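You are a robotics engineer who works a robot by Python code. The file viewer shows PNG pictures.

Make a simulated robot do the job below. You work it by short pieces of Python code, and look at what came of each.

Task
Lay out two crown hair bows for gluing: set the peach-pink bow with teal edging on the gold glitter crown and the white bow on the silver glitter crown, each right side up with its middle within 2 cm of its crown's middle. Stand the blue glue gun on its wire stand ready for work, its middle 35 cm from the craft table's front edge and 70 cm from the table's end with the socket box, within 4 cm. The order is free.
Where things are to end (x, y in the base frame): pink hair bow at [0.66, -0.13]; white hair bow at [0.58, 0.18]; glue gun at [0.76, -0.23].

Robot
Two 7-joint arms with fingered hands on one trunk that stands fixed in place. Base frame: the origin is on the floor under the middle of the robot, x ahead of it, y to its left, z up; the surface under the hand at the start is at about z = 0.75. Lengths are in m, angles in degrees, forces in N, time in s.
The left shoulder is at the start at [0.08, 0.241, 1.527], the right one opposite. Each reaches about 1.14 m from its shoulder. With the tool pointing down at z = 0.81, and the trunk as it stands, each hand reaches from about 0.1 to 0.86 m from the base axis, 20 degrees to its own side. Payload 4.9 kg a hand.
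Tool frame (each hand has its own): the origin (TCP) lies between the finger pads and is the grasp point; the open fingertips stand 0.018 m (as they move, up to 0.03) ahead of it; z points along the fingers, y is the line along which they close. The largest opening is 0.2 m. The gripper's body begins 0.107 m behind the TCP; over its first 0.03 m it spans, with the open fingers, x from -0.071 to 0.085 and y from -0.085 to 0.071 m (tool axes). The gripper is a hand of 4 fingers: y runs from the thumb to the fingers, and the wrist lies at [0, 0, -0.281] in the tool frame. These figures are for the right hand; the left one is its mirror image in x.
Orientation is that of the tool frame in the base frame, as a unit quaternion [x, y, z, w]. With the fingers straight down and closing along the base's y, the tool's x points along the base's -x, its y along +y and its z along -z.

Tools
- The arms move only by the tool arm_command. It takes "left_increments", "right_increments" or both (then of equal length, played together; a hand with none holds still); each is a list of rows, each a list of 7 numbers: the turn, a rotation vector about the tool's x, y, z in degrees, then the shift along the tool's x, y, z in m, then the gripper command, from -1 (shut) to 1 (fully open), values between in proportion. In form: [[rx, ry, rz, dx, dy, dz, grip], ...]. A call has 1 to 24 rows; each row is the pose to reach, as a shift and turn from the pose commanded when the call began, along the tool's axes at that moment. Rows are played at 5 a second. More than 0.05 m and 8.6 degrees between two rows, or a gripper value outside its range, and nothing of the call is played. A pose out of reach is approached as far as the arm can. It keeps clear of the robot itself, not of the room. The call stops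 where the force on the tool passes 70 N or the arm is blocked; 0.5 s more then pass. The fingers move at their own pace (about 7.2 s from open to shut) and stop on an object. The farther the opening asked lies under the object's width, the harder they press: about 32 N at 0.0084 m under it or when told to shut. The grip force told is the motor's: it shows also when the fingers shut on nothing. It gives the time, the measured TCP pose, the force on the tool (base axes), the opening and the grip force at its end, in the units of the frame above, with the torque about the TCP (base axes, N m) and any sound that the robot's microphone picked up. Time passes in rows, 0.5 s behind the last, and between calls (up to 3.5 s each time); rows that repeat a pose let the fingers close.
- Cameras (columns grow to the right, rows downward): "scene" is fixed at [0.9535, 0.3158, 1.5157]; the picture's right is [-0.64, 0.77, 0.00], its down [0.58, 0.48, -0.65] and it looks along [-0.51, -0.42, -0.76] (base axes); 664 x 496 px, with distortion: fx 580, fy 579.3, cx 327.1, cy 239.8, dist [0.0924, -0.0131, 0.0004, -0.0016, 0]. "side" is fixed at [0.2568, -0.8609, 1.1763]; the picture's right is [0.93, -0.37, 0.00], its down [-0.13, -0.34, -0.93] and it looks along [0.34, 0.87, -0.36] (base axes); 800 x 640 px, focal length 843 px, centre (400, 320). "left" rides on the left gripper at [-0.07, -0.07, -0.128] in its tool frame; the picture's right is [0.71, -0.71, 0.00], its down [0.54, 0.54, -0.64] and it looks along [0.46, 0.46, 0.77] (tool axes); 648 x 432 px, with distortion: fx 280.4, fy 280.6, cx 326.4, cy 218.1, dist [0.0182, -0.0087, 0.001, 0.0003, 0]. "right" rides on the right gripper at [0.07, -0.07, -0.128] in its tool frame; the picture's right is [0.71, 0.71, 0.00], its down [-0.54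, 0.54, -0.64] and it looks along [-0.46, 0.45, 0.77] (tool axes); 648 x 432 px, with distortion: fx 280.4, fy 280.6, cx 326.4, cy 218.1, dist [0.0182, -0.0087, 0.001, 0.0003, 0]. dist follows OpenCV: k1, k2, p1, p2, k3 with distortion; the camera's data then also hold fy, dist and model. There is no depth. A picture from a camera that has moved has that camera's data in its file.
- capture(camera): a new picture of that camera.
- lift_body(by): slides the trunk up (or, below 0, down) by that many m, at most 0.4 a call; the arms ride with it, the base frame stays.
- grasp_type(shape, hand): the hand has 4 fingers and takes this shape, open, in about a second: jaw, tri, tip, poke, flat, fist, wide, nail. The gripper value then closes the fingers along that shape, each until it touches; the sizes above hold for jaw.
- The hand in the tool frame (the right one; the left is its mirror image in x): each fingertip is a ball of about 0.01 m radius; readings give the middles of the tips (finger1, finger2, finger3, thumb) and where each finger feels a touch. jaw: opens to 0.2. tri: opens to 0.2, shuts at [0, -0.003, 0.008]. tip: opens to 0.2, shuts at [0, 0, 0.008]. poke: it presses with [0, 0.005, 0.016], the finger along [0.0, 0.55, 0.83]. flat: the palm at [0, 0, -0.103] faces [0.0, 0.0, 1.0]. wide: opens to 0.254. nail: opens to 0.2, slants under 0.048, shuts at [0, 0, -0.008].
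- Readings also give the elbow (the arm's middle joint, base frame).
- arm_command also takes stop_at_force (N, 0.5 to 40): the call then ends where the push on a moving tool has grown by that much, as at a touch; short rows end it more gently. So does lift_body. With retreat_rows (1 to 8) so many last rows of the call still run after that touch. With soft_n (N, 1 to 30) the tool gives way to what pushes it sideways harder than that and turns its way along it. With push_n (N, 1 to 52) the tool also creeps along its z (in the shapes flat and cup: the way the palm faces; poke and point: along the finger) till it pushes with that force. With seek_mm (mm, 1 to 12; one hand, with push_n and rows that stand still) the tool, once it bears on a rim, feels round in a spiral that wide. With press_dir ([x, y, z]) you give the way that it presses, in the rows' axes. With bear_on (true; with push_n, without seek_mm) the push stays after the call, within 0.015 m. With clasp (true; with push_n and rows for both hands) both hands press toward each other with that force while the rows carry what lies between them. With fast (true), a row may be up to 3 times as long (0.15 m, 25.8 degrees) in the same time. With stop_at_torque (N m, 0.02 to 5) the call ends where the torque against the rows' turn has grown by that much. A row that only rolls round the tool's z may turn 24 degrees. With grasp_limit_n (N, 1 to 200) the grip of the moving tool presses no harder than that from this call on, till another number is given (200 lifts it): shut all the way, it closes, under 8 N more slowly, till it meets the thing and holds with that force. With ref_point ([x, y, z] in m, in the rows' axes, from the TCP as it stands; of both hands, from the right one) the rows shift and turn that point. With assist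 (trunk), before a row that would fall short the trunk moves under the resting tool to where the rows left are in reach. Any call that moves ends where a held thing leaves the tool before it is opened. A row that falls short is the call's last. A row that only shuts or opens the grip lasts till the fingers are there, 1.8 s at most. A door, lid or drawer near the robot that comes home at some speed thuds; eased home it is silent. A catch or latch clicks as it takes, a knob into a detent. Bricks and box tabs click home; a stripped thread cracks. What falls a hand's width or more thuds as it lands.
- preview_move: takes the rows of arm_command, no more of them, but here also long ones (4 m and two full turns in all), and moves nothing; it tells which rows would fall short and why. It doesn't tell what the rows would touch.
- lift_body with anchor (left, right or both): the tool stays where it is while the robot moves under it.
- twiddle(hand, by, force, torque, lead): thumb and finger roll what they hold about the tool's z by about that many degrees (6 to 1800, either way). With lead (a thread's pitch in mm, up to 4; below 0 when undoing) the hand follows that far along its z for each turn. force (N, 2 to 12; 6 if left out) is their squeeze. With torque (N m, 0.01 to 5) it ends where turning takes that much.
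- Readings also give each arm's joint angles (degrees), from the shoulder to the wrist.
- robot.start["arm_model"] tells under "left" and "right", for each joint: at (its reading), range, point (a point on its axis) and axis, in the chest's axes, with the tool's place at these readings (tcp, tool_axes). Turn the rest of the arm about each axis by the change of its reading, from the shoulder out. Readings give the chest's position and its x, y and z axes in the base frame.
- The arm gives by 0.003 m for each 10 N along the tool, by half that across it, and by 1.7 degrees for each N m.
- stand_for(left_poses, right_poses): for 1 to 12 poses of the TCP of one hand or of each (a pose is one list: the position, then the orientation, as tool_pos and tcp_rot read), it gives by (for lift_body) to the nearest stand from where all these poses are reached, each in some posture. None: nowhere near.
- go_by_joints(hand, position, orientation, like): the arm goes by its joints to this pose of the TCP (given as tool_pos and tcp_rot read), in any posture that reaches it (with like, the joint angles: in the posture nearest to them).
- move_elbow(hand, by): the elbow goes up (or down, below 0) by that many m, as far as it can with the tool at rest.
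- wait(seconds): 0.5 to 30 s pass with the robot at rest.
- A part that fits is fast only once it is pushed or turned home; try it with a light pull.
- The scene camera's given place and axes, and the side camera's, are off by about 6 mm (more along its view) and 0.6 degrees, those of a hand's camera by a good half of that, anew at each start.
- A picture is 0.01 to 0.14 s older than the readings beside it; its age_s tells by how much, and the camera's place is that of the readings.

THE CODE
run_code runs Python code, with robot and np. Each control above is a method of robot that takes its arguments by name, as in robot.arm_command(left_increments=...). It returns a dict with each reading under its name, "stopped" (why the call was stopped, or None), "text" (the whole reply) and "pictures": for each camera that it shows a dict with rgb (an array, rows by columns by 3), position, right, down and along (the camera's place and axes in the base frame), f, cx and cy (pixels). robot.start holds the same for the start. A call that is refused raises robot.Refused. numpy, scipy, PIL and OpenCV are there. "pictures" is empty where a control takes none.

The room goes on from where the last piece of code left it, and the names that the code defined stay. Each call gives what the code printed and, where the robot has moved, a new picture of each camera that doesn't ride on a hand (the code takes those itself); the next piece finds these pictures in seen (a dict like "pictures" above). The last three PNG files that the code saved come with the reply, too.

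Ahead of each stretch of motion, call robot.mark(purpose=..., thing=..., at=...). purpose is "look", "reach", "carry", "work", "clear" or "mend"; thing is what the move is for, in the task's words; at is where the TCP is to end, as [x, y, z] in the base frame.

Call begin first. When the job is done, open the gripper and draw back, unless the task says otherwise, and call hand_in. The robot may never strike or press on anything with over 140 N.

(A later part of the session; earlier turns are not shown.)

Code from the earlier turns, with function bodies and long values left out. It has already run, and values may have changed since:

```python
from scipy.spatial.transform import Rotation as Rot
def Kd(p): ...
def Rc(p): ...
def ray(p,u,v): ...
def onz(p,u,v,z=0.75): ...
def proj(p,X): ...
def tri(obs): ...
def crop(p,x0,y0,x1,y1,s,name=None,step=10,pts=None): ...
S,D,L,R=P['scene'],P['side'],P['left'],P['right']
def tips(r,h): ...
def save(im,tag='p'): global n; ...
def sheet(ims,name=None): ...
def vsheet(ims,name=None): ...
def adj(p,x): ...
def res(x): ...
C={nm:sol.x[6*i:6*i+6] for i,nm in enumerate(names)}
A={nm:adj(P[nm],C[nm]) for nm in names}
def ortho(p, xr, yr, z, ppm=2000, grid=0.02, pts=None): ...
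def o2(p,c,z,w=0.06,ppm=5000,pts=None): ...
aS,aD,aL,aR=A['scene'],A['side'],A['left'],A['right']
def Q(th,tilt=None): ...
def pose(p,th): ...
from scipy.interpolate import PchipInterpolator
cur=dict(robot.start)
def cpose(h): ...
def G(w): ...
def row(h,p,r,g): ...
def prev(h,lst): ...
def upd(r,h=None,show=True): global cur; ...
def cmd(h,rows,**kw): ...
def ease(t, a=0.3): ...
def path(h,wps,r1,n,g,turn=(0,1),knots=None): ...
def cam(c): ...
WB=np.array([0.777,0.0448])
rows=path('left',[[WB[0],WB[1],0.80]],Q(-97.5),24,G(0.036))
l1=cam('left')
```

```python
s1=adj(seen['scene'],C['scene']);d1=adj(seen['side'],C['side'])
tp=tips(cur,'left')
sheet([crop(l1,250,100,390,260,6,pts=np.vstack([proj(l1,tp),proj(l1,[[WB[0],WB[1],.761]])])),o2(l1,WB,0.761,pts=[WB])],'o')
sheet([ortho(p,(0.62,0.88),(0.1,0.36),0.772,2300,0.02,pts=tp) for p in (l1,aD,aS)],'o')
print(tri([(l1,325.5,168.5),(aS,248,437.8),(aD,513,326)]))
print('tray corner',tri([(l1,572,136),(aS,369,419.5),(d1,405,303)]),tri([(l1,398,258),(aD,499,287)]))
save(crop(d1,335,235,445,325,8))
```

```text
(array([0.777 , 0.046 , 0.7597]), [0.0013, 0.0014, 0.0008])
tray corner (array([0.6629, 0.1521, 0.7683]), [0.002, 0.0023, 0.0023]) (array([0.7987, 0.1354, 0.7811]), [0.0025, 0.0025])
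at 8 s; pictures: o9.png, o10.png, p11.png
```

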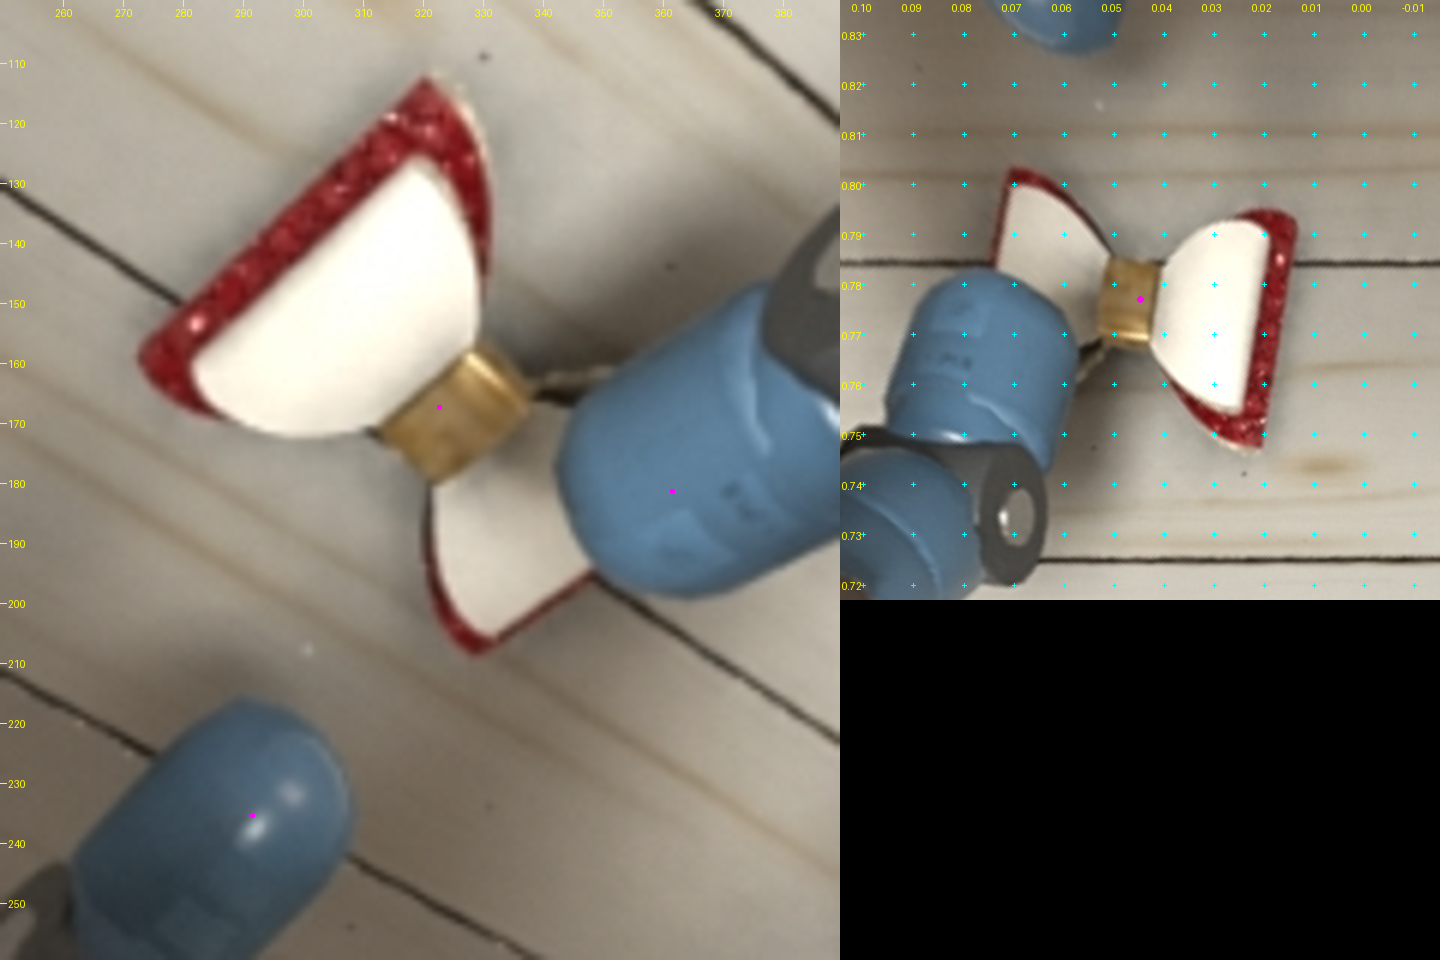

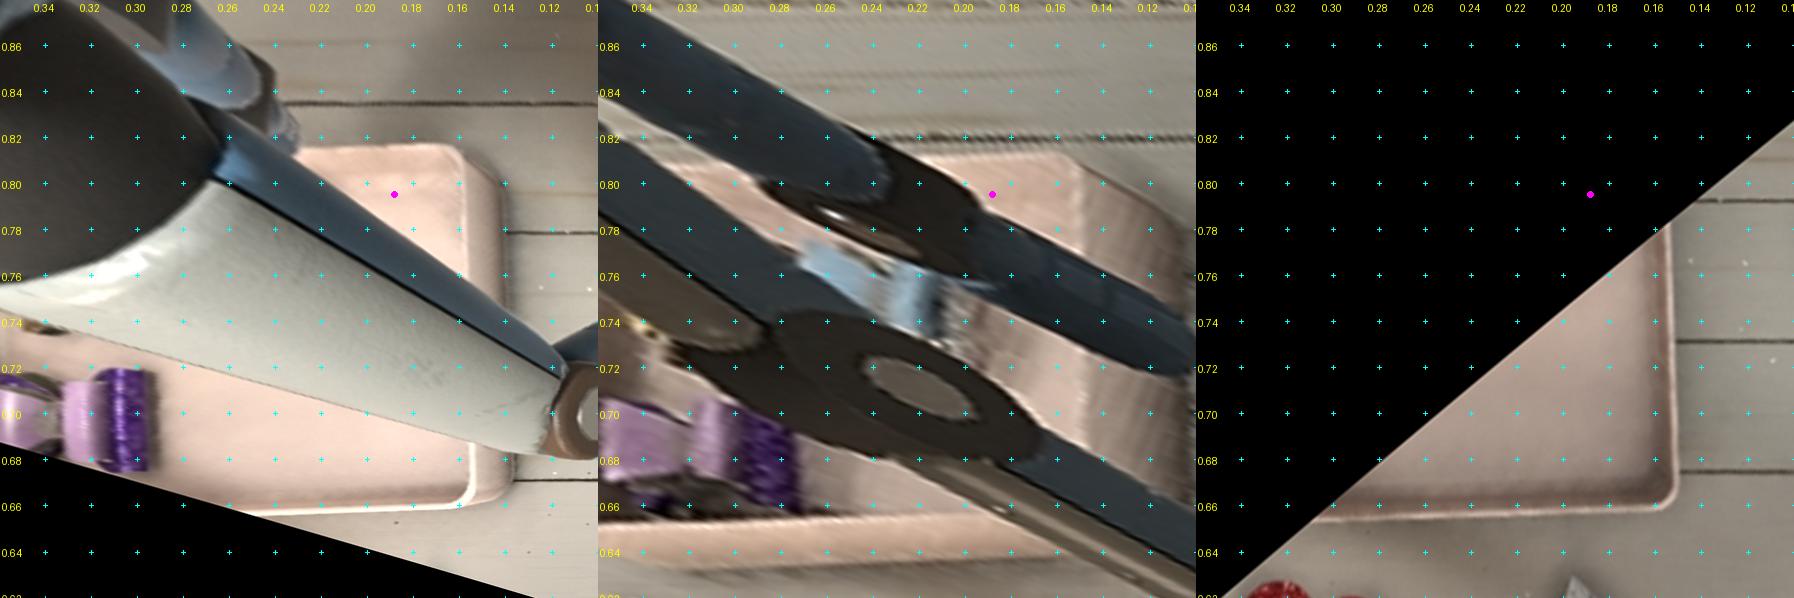

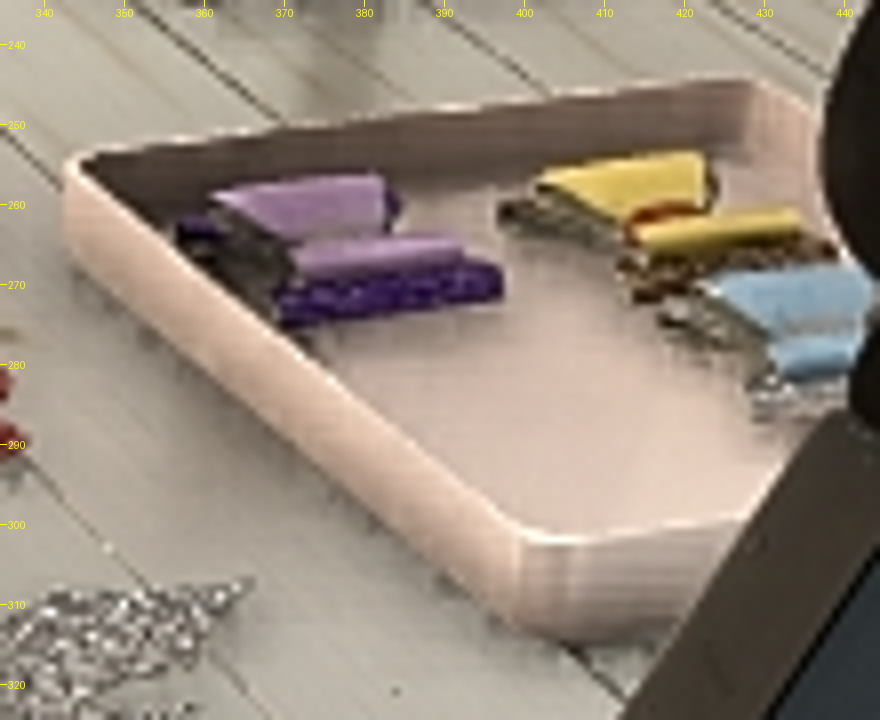

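```python
WB=np.array([0.777,0.0463]);RW=Q(-95.5,[1.2,0,0])
robot.mark(purpose='reach',thing='white bow',at=[WB[0],WB[1],0.752])
cmd('left',path('left',[[WB[0],WB[1],0.757]],RW,6,G(0.036)))
print(tips(cur,'left'))
cmd('left',[[0,0,0,0,0,0,G(0.036)]]*3,push_n=3)
print(tips(cur,'left'))
l2=cam('left');save(crop(l2,0,0,648,432,2,step=20))
```

```text
t: 9.7
left_tool_pos: [0.7766, 0.0447, 0.7592]
left_tcp_rot: [0.74, 0.672, 0.004, -0.011]
left_force: [-0.3, -0.1, -0.1]
left_wrist_torque: [0.01, 0.0, 0.01]
left_grip_width: 0.0364
left_finger_force: 0.0
left_shape: nail
left_fingertips: [[-0.1461, 0.0003, -0.0137], [-0.0006, 0.0278, -0.008], [0.1435, 0.0003, -0.0102], [-0.0001, -0.0275, -0.0075]]
left_joint angles: [-9.7, 41.8, -18.0, 38.5, 11.1, -79.7, 15.8]
left_elbow: [0.3962, 0.1725, 1.1601]
left joints allow a turn about the tool's z of: [200.0, -160.0]
trunk travel left (down, up): [-0.485, 0.355]
chest position: [0.0072, -0.0006, 1.4658]
[[ 0.763  -0.101   0.7699]
 [ 0.8043  0.0413  0.7669]
 [ 0.7908  0.1873  0.7724]
 [ 0.7493  0.0471  0.767 ]]
t: 10.6
left_tool_pos: [0.7788, 0.0454, 0.7536]
left_tcp_rot: [0.74, 0.672, 0.004, -0.011]
left_force: [-0.4, -1.2, 0.3]
left_mean force: [0.29, 0.03, -0.08]
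left_wrist_torque: [-0.02, 0.01, 0.04]
left_grip_width: 0.0364
left_finger_force: 0.1
left_shape: nail
left_fingertips: [[-0.1461, 0.0003, -0.0137], [-0.0006, 0.0278, -0.008], [0.1435, 0.0003, -0.0102], [-0.0001, -0.0275, -0.0075]]
left_joint angles: [-9.8, 42.1, -18.0, 37.2, 11.2, -78.8, 15.6]
left_elbow: [0.3987, 0.1711, 1.163]
left joints allow a turn about the tool's z of: [200.0, -160.0]
trunk travel left (down, up): [-0.485, 0.355]
chest position: [0.0072, -0.0007, 1.4659]
[[ 0.7652 -0.1003  0.7643]
 [ 0.8065  0.042   0.7613]
 [ 0.793   0.188   0.7668]
 [ 0.7515  0.0478  0.7614]]
at 11 s; pictures: scene, side, p12.png
```

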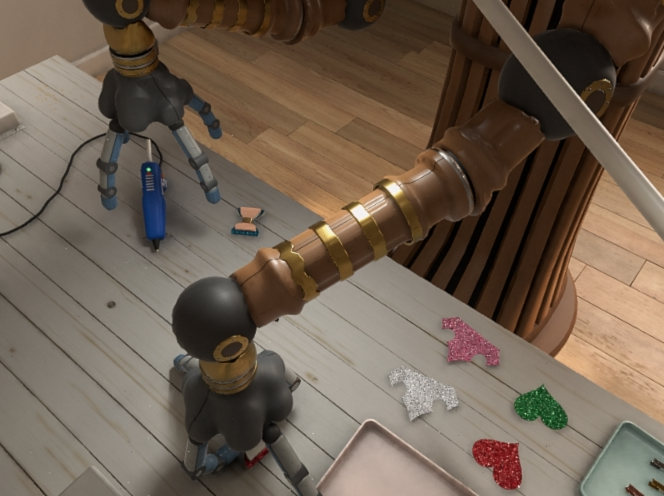

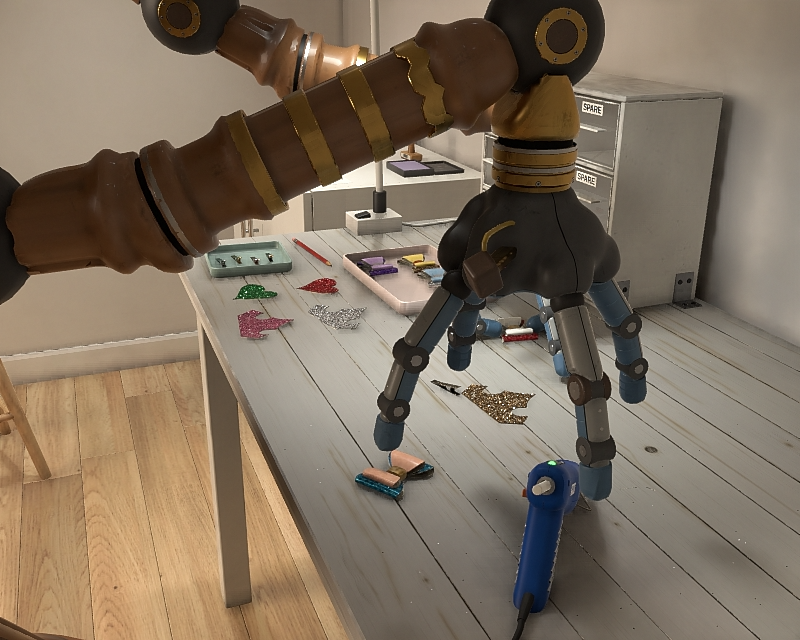

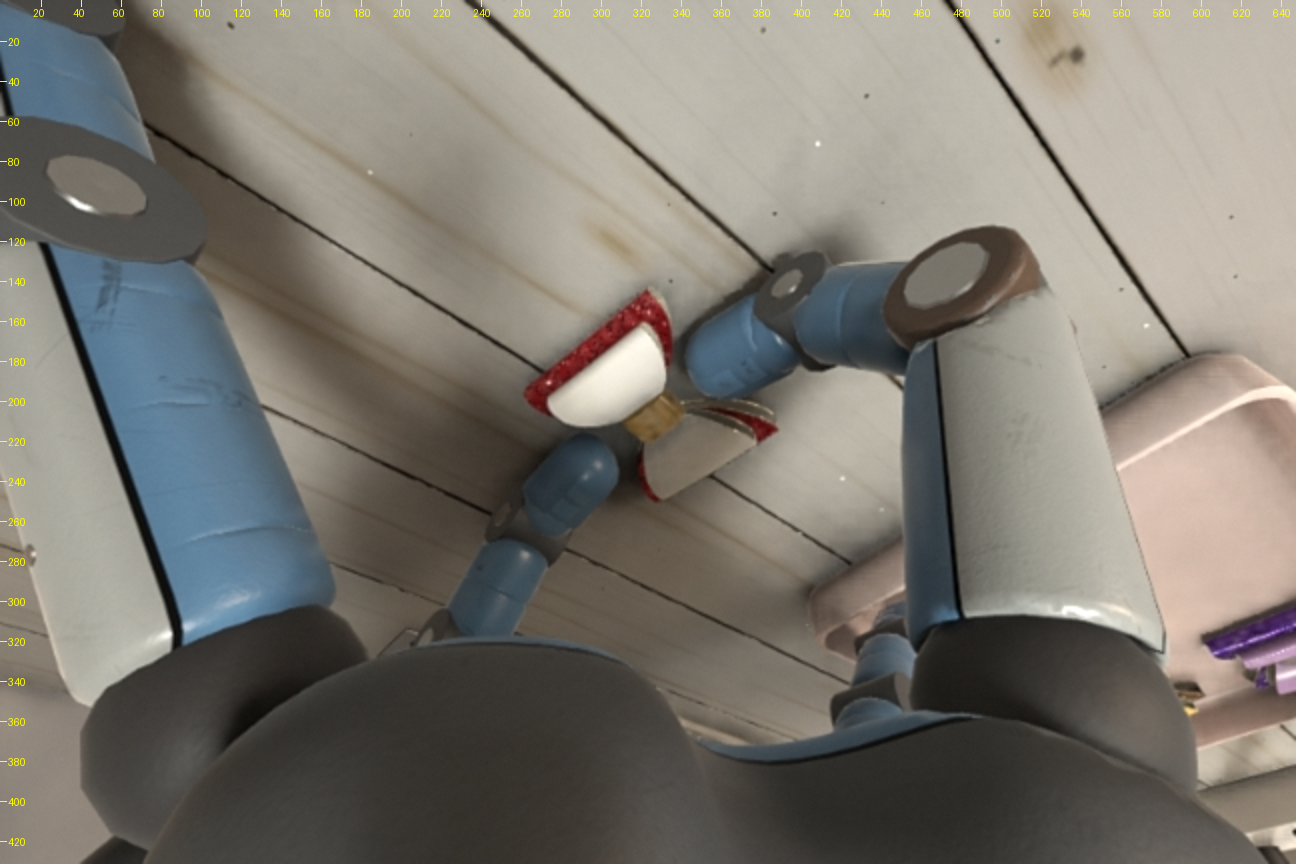

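```python
cmd('left',[[0,0,0,0,0,0,G(0.036)]]*2+[[0,0,0,0,0,0,-1]]*2,push_n=3,grasp_limit_n=5)
print(tips(cur,'left'))
l2=cam('left');save(crop(l2,200,100,460,320,4,step=20))
```

```text
t: 12.9
left_tool_pos: [0.7772, 0.0435, 0.754]
left_tcp_rot: [0.74, 0.673, 0.006, -0.01]
left_force: [-0.7, -0.4, 7.1]
left_mean force: [-0.03, -0.06, 2.65]
left_wrist_torque: [-0.05, -0.02, 0.03]
left_grip_width: 0.0128
left_finger_force: 4.8
left_shape: nail
left_fingertips: [[-0.1386, -0.0007, -0.0086], [-0.0001, 0.0154, -0.0078], [0.1367, 0.0, -0.0049], [0.0005, -0.0137, -0.0076]]
left_touch: [[-0.1387, 0.0001, -0.0007], [-0.0023, 0.0088, -0.0051], [0.137, -0.0007, 0.0032], [-0.0023, -0.0071, -0.0058]]
left_joint angles: [-10.0, 42.4, -18.0, 36.5, 11.1, -78.4, 15.7]
left_elbow: [0.4055, 0.1698, 1.1626]
left joints allow a turn about the tool's z of: [190.0, -160.0]
trunk travel left (down, up): [-0.485, 0.355]
chest position: [0.0043, -0.0026, 1.4669]
[[ 0.7634 -0.0946  0.7595]
 [ 0.7926  0.0418  0.7617]
 [ 0.7902  0.1794  0.762 ]
 [ 0.7636  0.0451  0.7617]]
at 13 s; pictures: scene, side, p13.png
```

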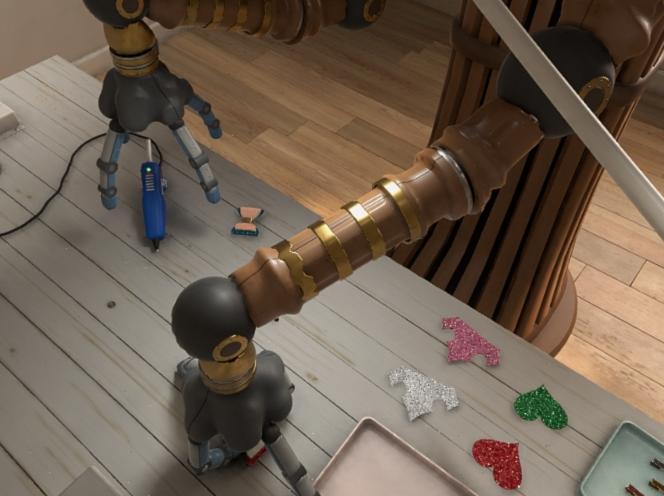

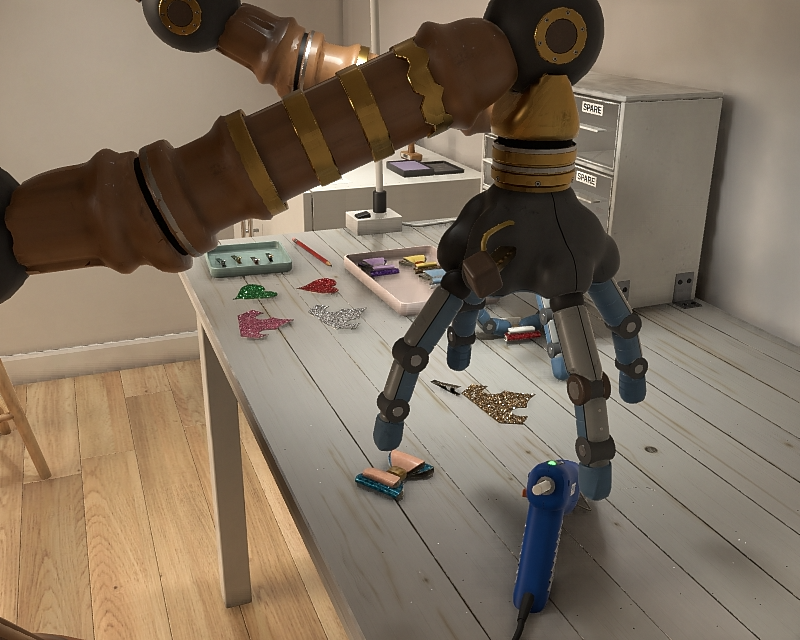

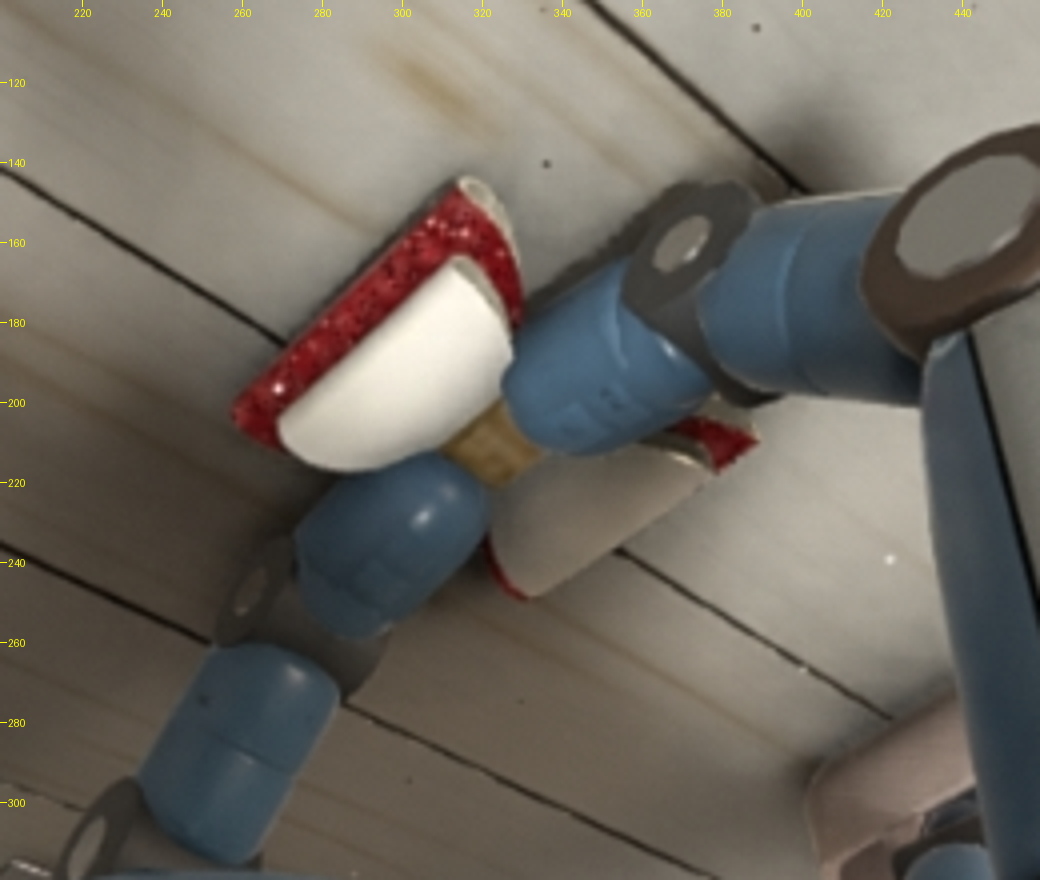

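```python
SC=np.array([0.579,0.182])
robot.mark(purpose='carry',thing='white bow',at=[SC[0],SC[1],0.759])
p0,r0=cpose('left')
cmd('left',[row('left',p0+[0,0,dz],r0,-1) for dz in (0.006,0.014,0.022,0.032,0.043,0.052)])
print(tips(cur,'left'))
l3=cam('left');save(crop(l3,200,100,460,320,4,step=20))
d3=cam('side');save(crop(d3,450,260,590,380,7))
```

```text
t: 14.5
left_tool_pos: [0.7765, 0.0456, 0.803]
left_tcp_rot: [0.74, 0.673, 0.005, -0.011]
left_force: [0.3, 0.2, -0.5]
left_wrist_torque: [0.0, 0.0, 0.02]
left_grip_width: 0.0123
left_finger_force: 2.4
left_shape: nail
left_fingertips: [[-0.1311, -0.0003, -0.001], [-0.0001, 0.0154, -0.0078], [0.1367, 0.0, -0.0049], [0.0005, -0.0137, -0.0076]]
left_touch: [-, [-0.0014, 0.0091, -0.0044], -, [-0.002, -0.0078, -0.006]]
left_joint angles: [-8.1, 39.4, -18.0, 49.4, 10.3, -88.0, 16.3]
left_elbow: [0.3872, 0.1826, 1.1463]
left joints allow a turn about the tool's z of: [200.0, -170.0]
trunk travel left (down, up): [-0.485, 0.355]
chest position: [0.0061, -0.0018, 1.4678]
[[ 0.7638 -0.0849  0.8011]
 [ 0.7919  0.0439  0.8106]
 [ 0.7895  0.1815  0.8109]
 [ 0.763   0.0472  0.8107]]
at 15 s; pictures: scene, side, p14.png, p15.png
```

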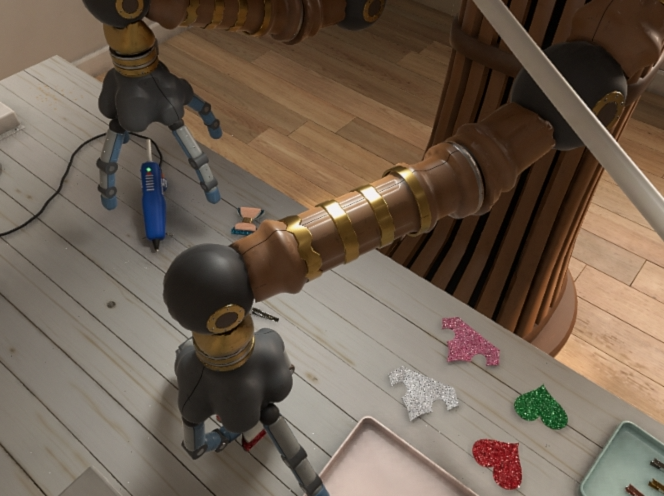

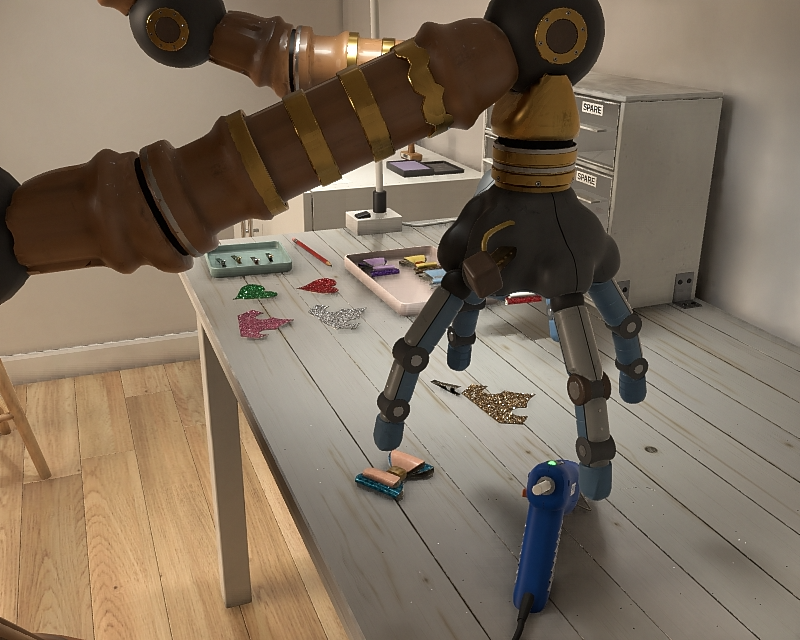

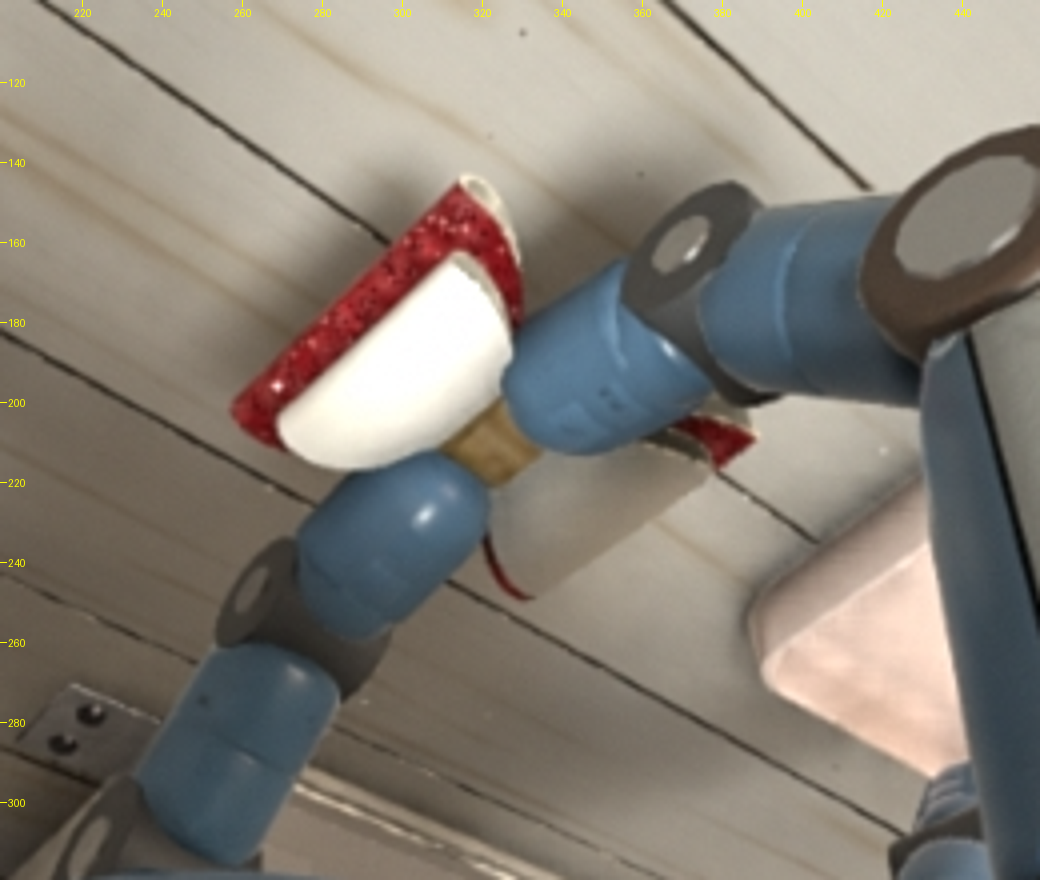

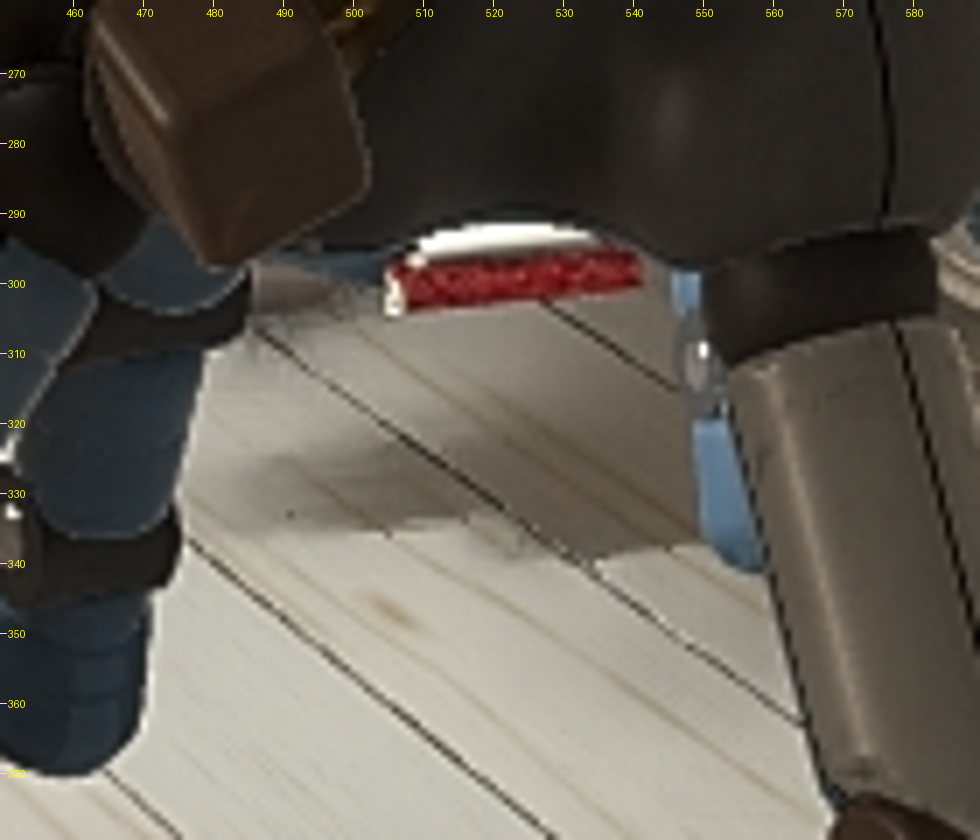

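```python
p0,r0=cpose('left')
save(o2(l3,p0,p0[2]+0.0075,pts=[p0]))
RS=Q(-73,[-0.5,0,0])
rows=path('left',[[0.625,0.150,0.803],[SC[0]+0.003,SC[1]-0.002,0.785],[SC[0],SC[1],0.768]],RS,12,-1,turn=(0,0.85))
print(robot.preview_move(left_increments=rows)['text'])
cmd('left',rows)
print(tips(cur,'left'))
l4=cam('left');d4=cam('side');s4=cam('scene')
save(crop(l4,0,0,648,432,2,step=20))
sheet([crop(d4,240,250,420,380,5),crop(s4,350,320,550,496,4)],'o')
```

```text
every row is in reach
left fingertips at the last pose, as now bent (base frame): [[0.618, 0.056, 0.77], [0.595, 0.186, 0.775], [0.54, 0.312, 0.771], [0.566, 0.177, 0.775]]
t: 17.8
left_tool_pos: [0.5803, 0.1806, 0.7683]
left_tcp_rot: [0.596, 0.803, -0.003, 0.003]
left_force: [1.0, -0.2, -0.2]
left_wrist_torque: [0.0, 0.03, -0.03]
left_grip_width: 0.0118
left_finger_force: 4.9
left_shape: nail
left_fingertips: [[-0.121, 0.0006, 0.0038], [-0.0001, 0.0154, -0.0078], [0.122, -0.0005, 0.003], [0.0005, -0.0137, -0.0076]]
left_touch: [-, [-0.0019, 0.0091, -0.0033], -, [-0.0018, -0.0077, -0.0052]]
left_joint angles: [4.5, 5.8, -12.1, 93.4, 1.7, -98.8, 24.6]
left_elbow: [0.1651, 0.2404, 1.0272]
left joints allow a turn about the tool's z of: [200.0, -150.0]
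trunk travel left (down, up): [-0.485, 0.355]
chest position: [0.004, 0.0005, 1.4662]
[[0.6159 0.0649 0.7655]
 [0.5951 0.185  0.7761]
 [0.5445 0.2972 0.7643]
 [0.567  0.1772 0.7759]]
at 18 s; pictures: scene, side, p16.png, p17.png, o18.png
```

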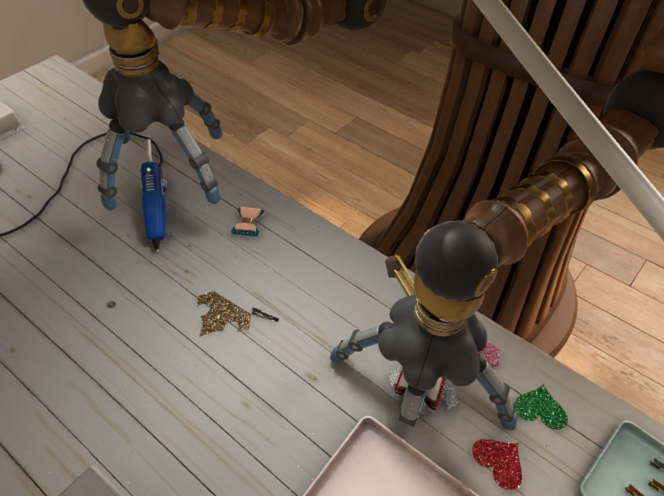

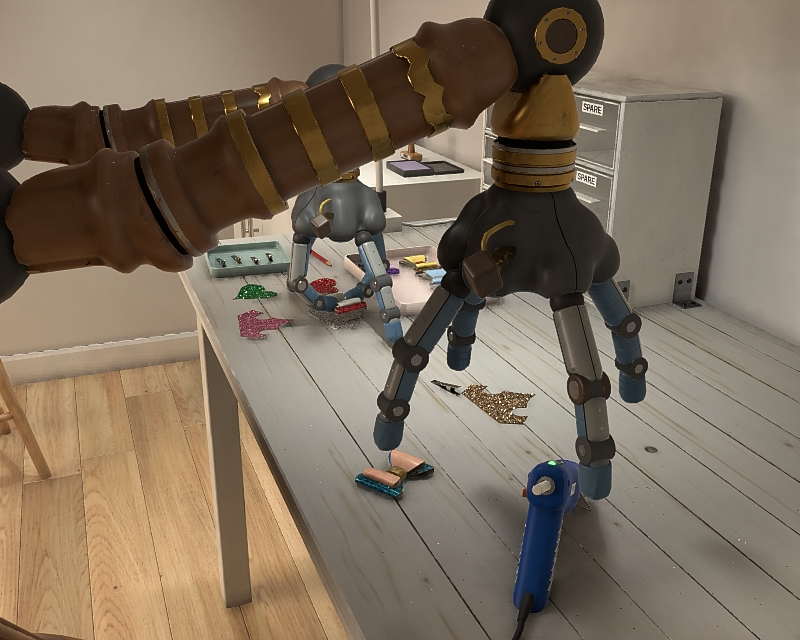

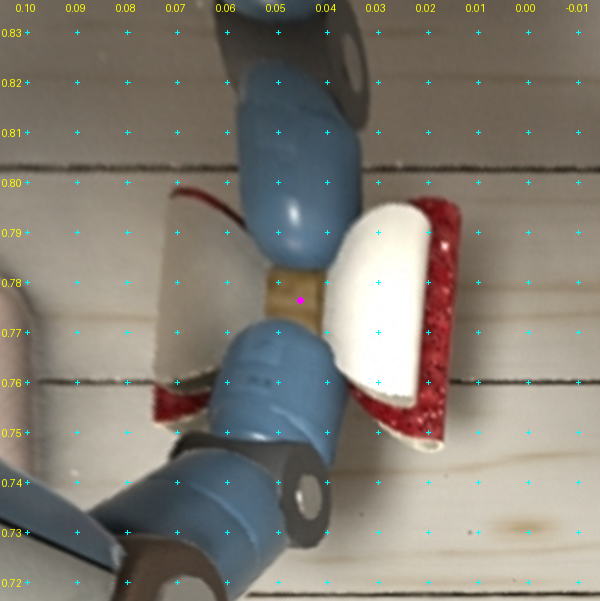

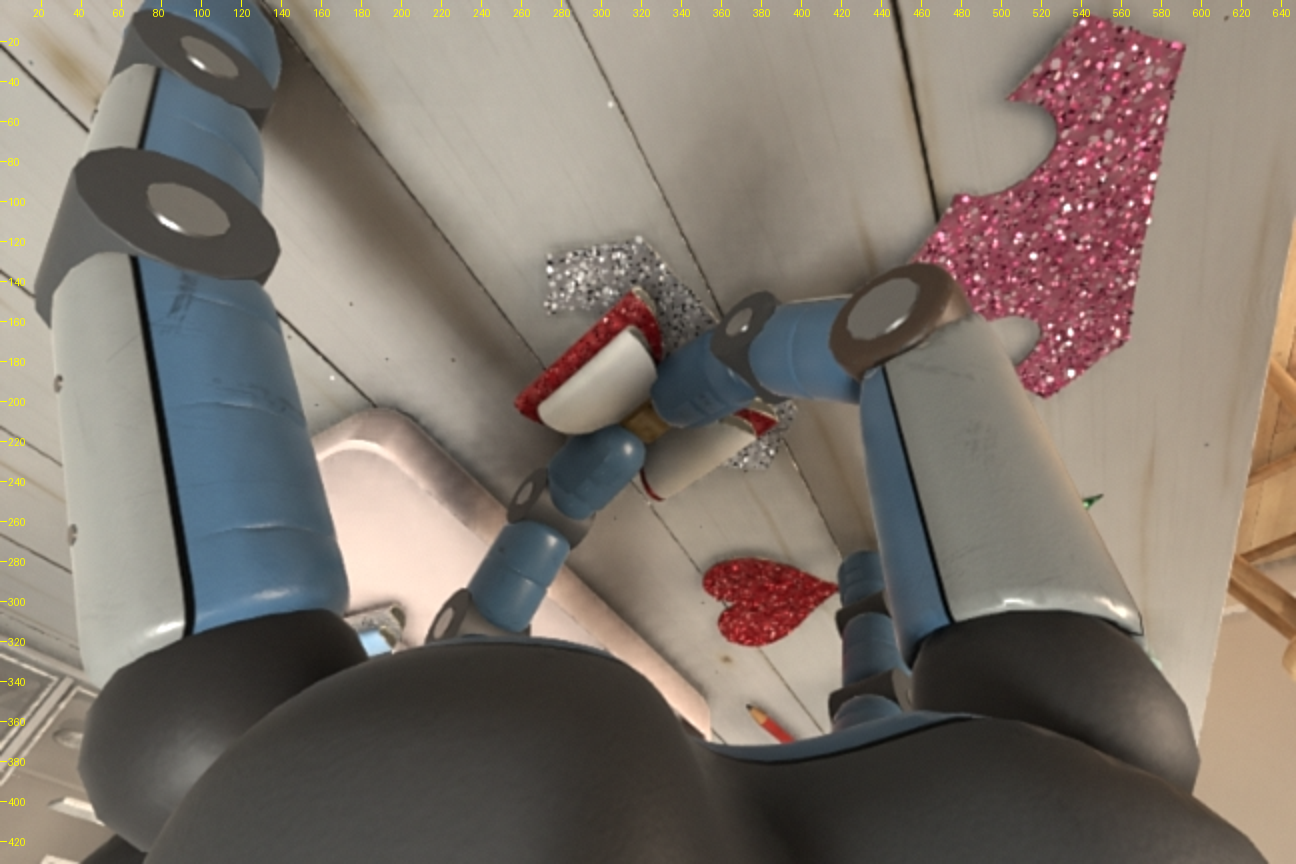

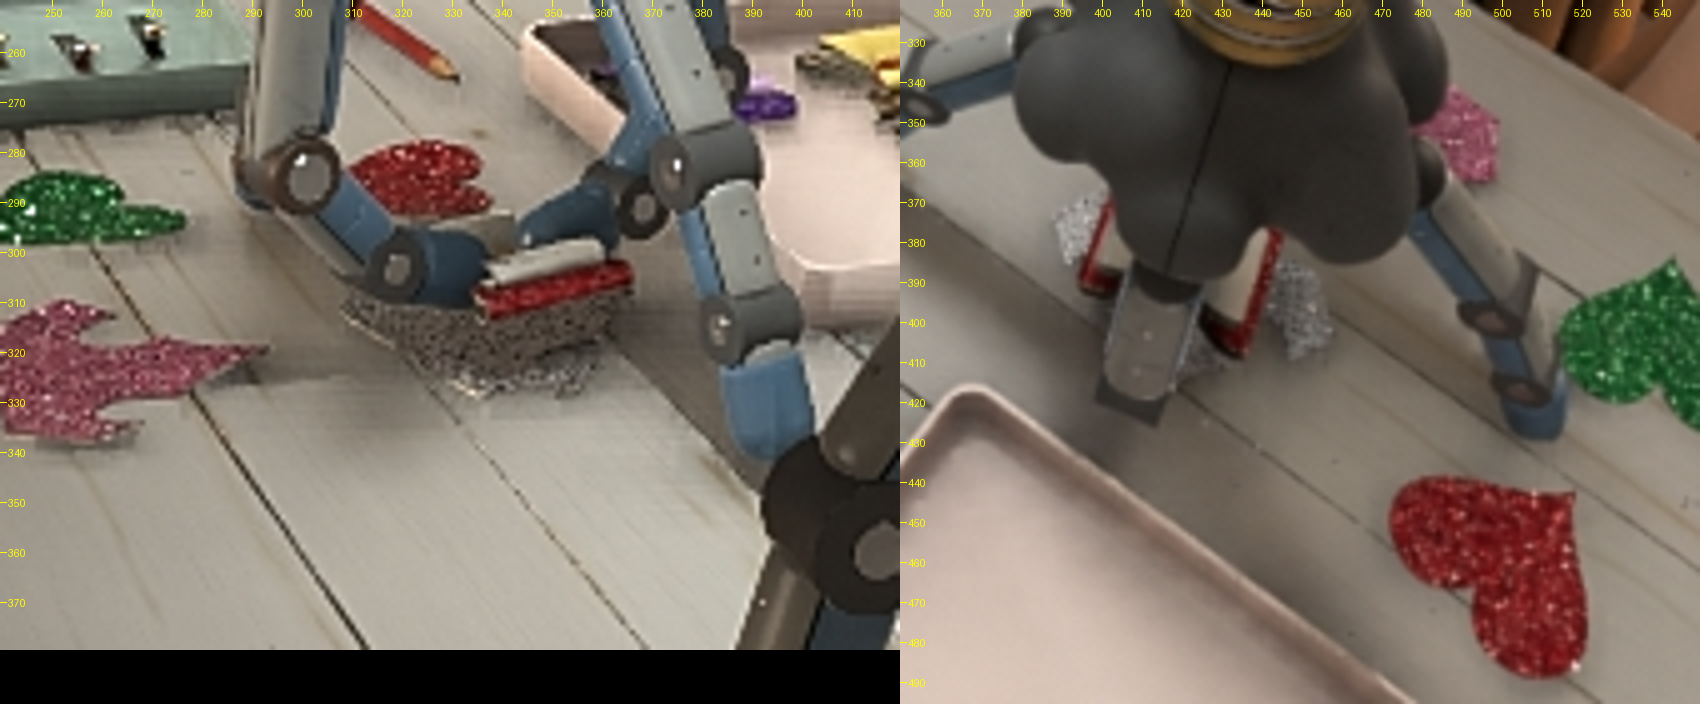

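```python
p0,r0=cpose('left')
RS=Q(-73,[-0.2,0,0])
cmd('left',[row('left',[SC[0],SC[1]-0.0005,z],RS,-1) for z in (0.765,0.762,0.7595,0.757)],stop_at_force=4)
print(tips(cur,'left'))
d4=cam('side');l4=cam('left')
sheet([crop(d4,240,250,420,380,5),crop(l4,200,100,460,320,3,step=20)],'o')
```

```text
t: 19.2
left_tool_pos: [0.5785, 0.1819, 0.7623]
left_tcp_rot: [0.594, 0.804, 0.0, 0.003]
left_force: [0.4, -0.5, 2.2]
left_wrist_torque: [0.03, 0.0, -0.01]
left_grip_width: 0.0118
left_finger_force: 4.7
left_shape: nail
left_fingertips: [[-0.1222, -0.0002, 0.0041], [-0.0001, 0.0154, -0.0078], [0.122, -0.0005, 0.003], [0.0005, -0.0137, -0.0076]]
left_touch: [[-0.1218, -0.0001, 0.0117], [-0.002, 0.009, -0.0023], [0.1222, -0.0009, 0.0101], [-0.0025, -0.0087, -0.0043]]
left_joint angles: [4.4, 5.6, -12.1, 92.8, 1.4, -97.9, 25.0]
left_elbow: [0.1633, 0.2371, 1.0269]
left joints allow a turn about the tool's z of: [200.0, -150.0]
trunk travel left (down, up): [-0.485, 0.355]
chest position: [0.004, 0.0005, 1.4661]
stopped in row 4 (left hand): the force on the tool changed by as much as was asked; the commanded pose now lies on the row's line, as far along as the tool got
[[0.6142 0.065  0.7588]
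 [0.5932 0.1864 0.7702]
 [0.5422 0.2984 0.7587]
 [0.5652 0.1784 0.7698]]
at 19 s; pictures: scene, side, o19.png
```

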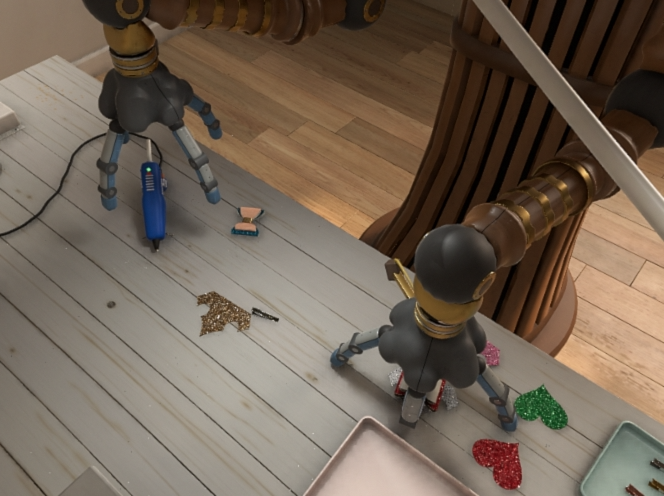

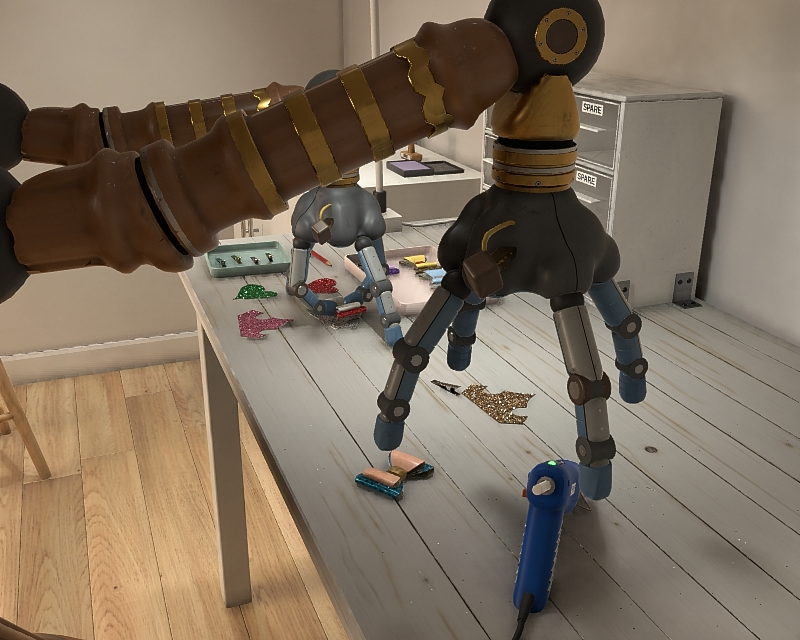

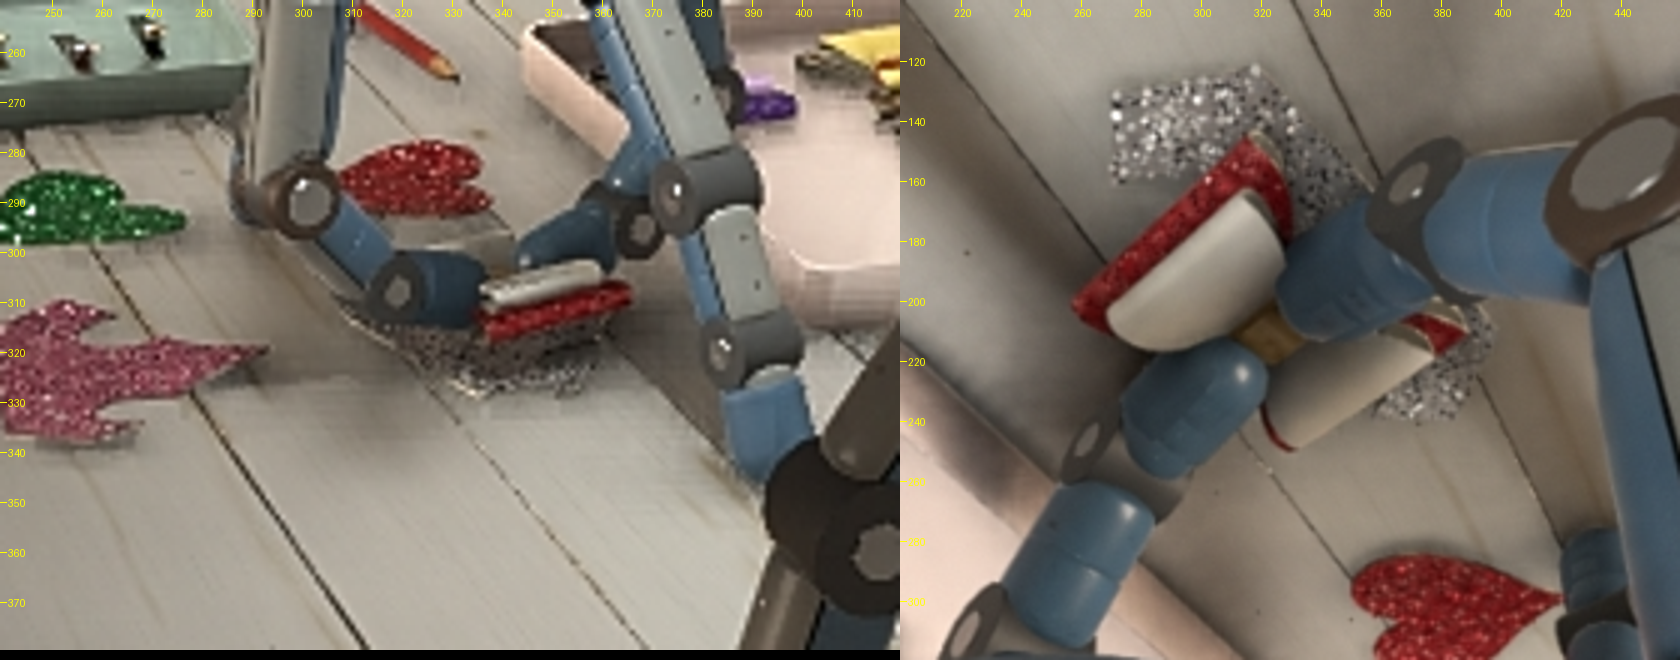

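```python
robot.mark(purpose='clear',thing='white bow',at=[0.52,0.27,0.86])
cmd('left',[[0,0,0,0,0,0,G(0.04)]])
l5=cam('left');a=crop(l5,200,100,460,320,3,step=20)
assert cur['left_grip_width']>0.033
p0,r0=cpose('left')
rows=path('left',[p0+[0,0,0.035],[0.52,0.27,0.86]],Q(-73),9,G(0.04))
print(robot.preview_move(left_increments=rows)['text'])
cmd('left',rows)
s5=cam('scene');l5=cam('left');d5=cam('side')
sheet([a,o2(s5,(0.58,0.18),0.763,pts=[(.58,.18)]),crop(d5,290,280,390,350,7)],'o')
```

```text
t: 20.9
left_tool_pos: [0.5781, 0.1822, 0.7619]
left_tcp_rot: [0.594, 0.804, 0.0, 0.003]
left_force: [0.0, -0.5, -0.3]
left_mean force: [0.18, 0.04, 1.15]
left_wrist_torque: [0.0, -0.02, 0.02]
left_grip_width: 0.0398
left_finger_force: 0.1
left_shape: nail
left_fingertips: [[-0.1456, 0.0001, -0.0129], [-0.0006, 0.0305, -0.0077], [0.1466, 0.0004, -0.013], [-0.0008, -0.0305, -0.0081]]
left_joint angles: [4.4, 5.5, -12.1, 92.9, 1.4, -97.8, 24.9]
left_elbow: [0.1607, 0.2388, 1.0257]
left joints allow a turn about the tool's z of: [200.0, -150.0]
trunk travel left (down, up): [-0.485, 0.355]
chest position: [0.004, 0.0005, 1.4662]
every row is in reach
left fingertips at the last pose, as now bent (base frame): [[0.563, 0.131, 0.872], [0.549, 0.279, 0.867], [0.478, 0.409, 0.872], [0.492, 0.261, 0.867]]
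t: 23.3
left_tool_pos: [0.5216, 0.2685, 0.858]
left_tcp_rot: [0.594, 0.804, 0.001, 0.001]
left_force: [-0.4, 0.4, -0.6]
left_wrist_torque: [0.01, 0.0, 0.03]
left_grip_width: 0.0401
left_finger_force: 0.1
left_shape: nail
left_fingertips: [[-0.1459, -0.0002, -0.014], [-0.0006, 0.0305, -0.0077], [0.1466, 0.0004, -0.013], [-0.0008, -0.0305, -0.0081]]
left_joint angles: [10.3, 0.0, -6.6, 112.7, 0.0, -112.4, 13.5]
left_elbow: [0.1193, 0.2444, 1.0202]
left joints allow a turn about the tool's z of: [180.0, -150.0]
trunk travel left (down, up): [-0.485, 0.355]
chest position: [0.0036, 0.0008, 1.4662]
at 23 s; pictures: scene, side
```

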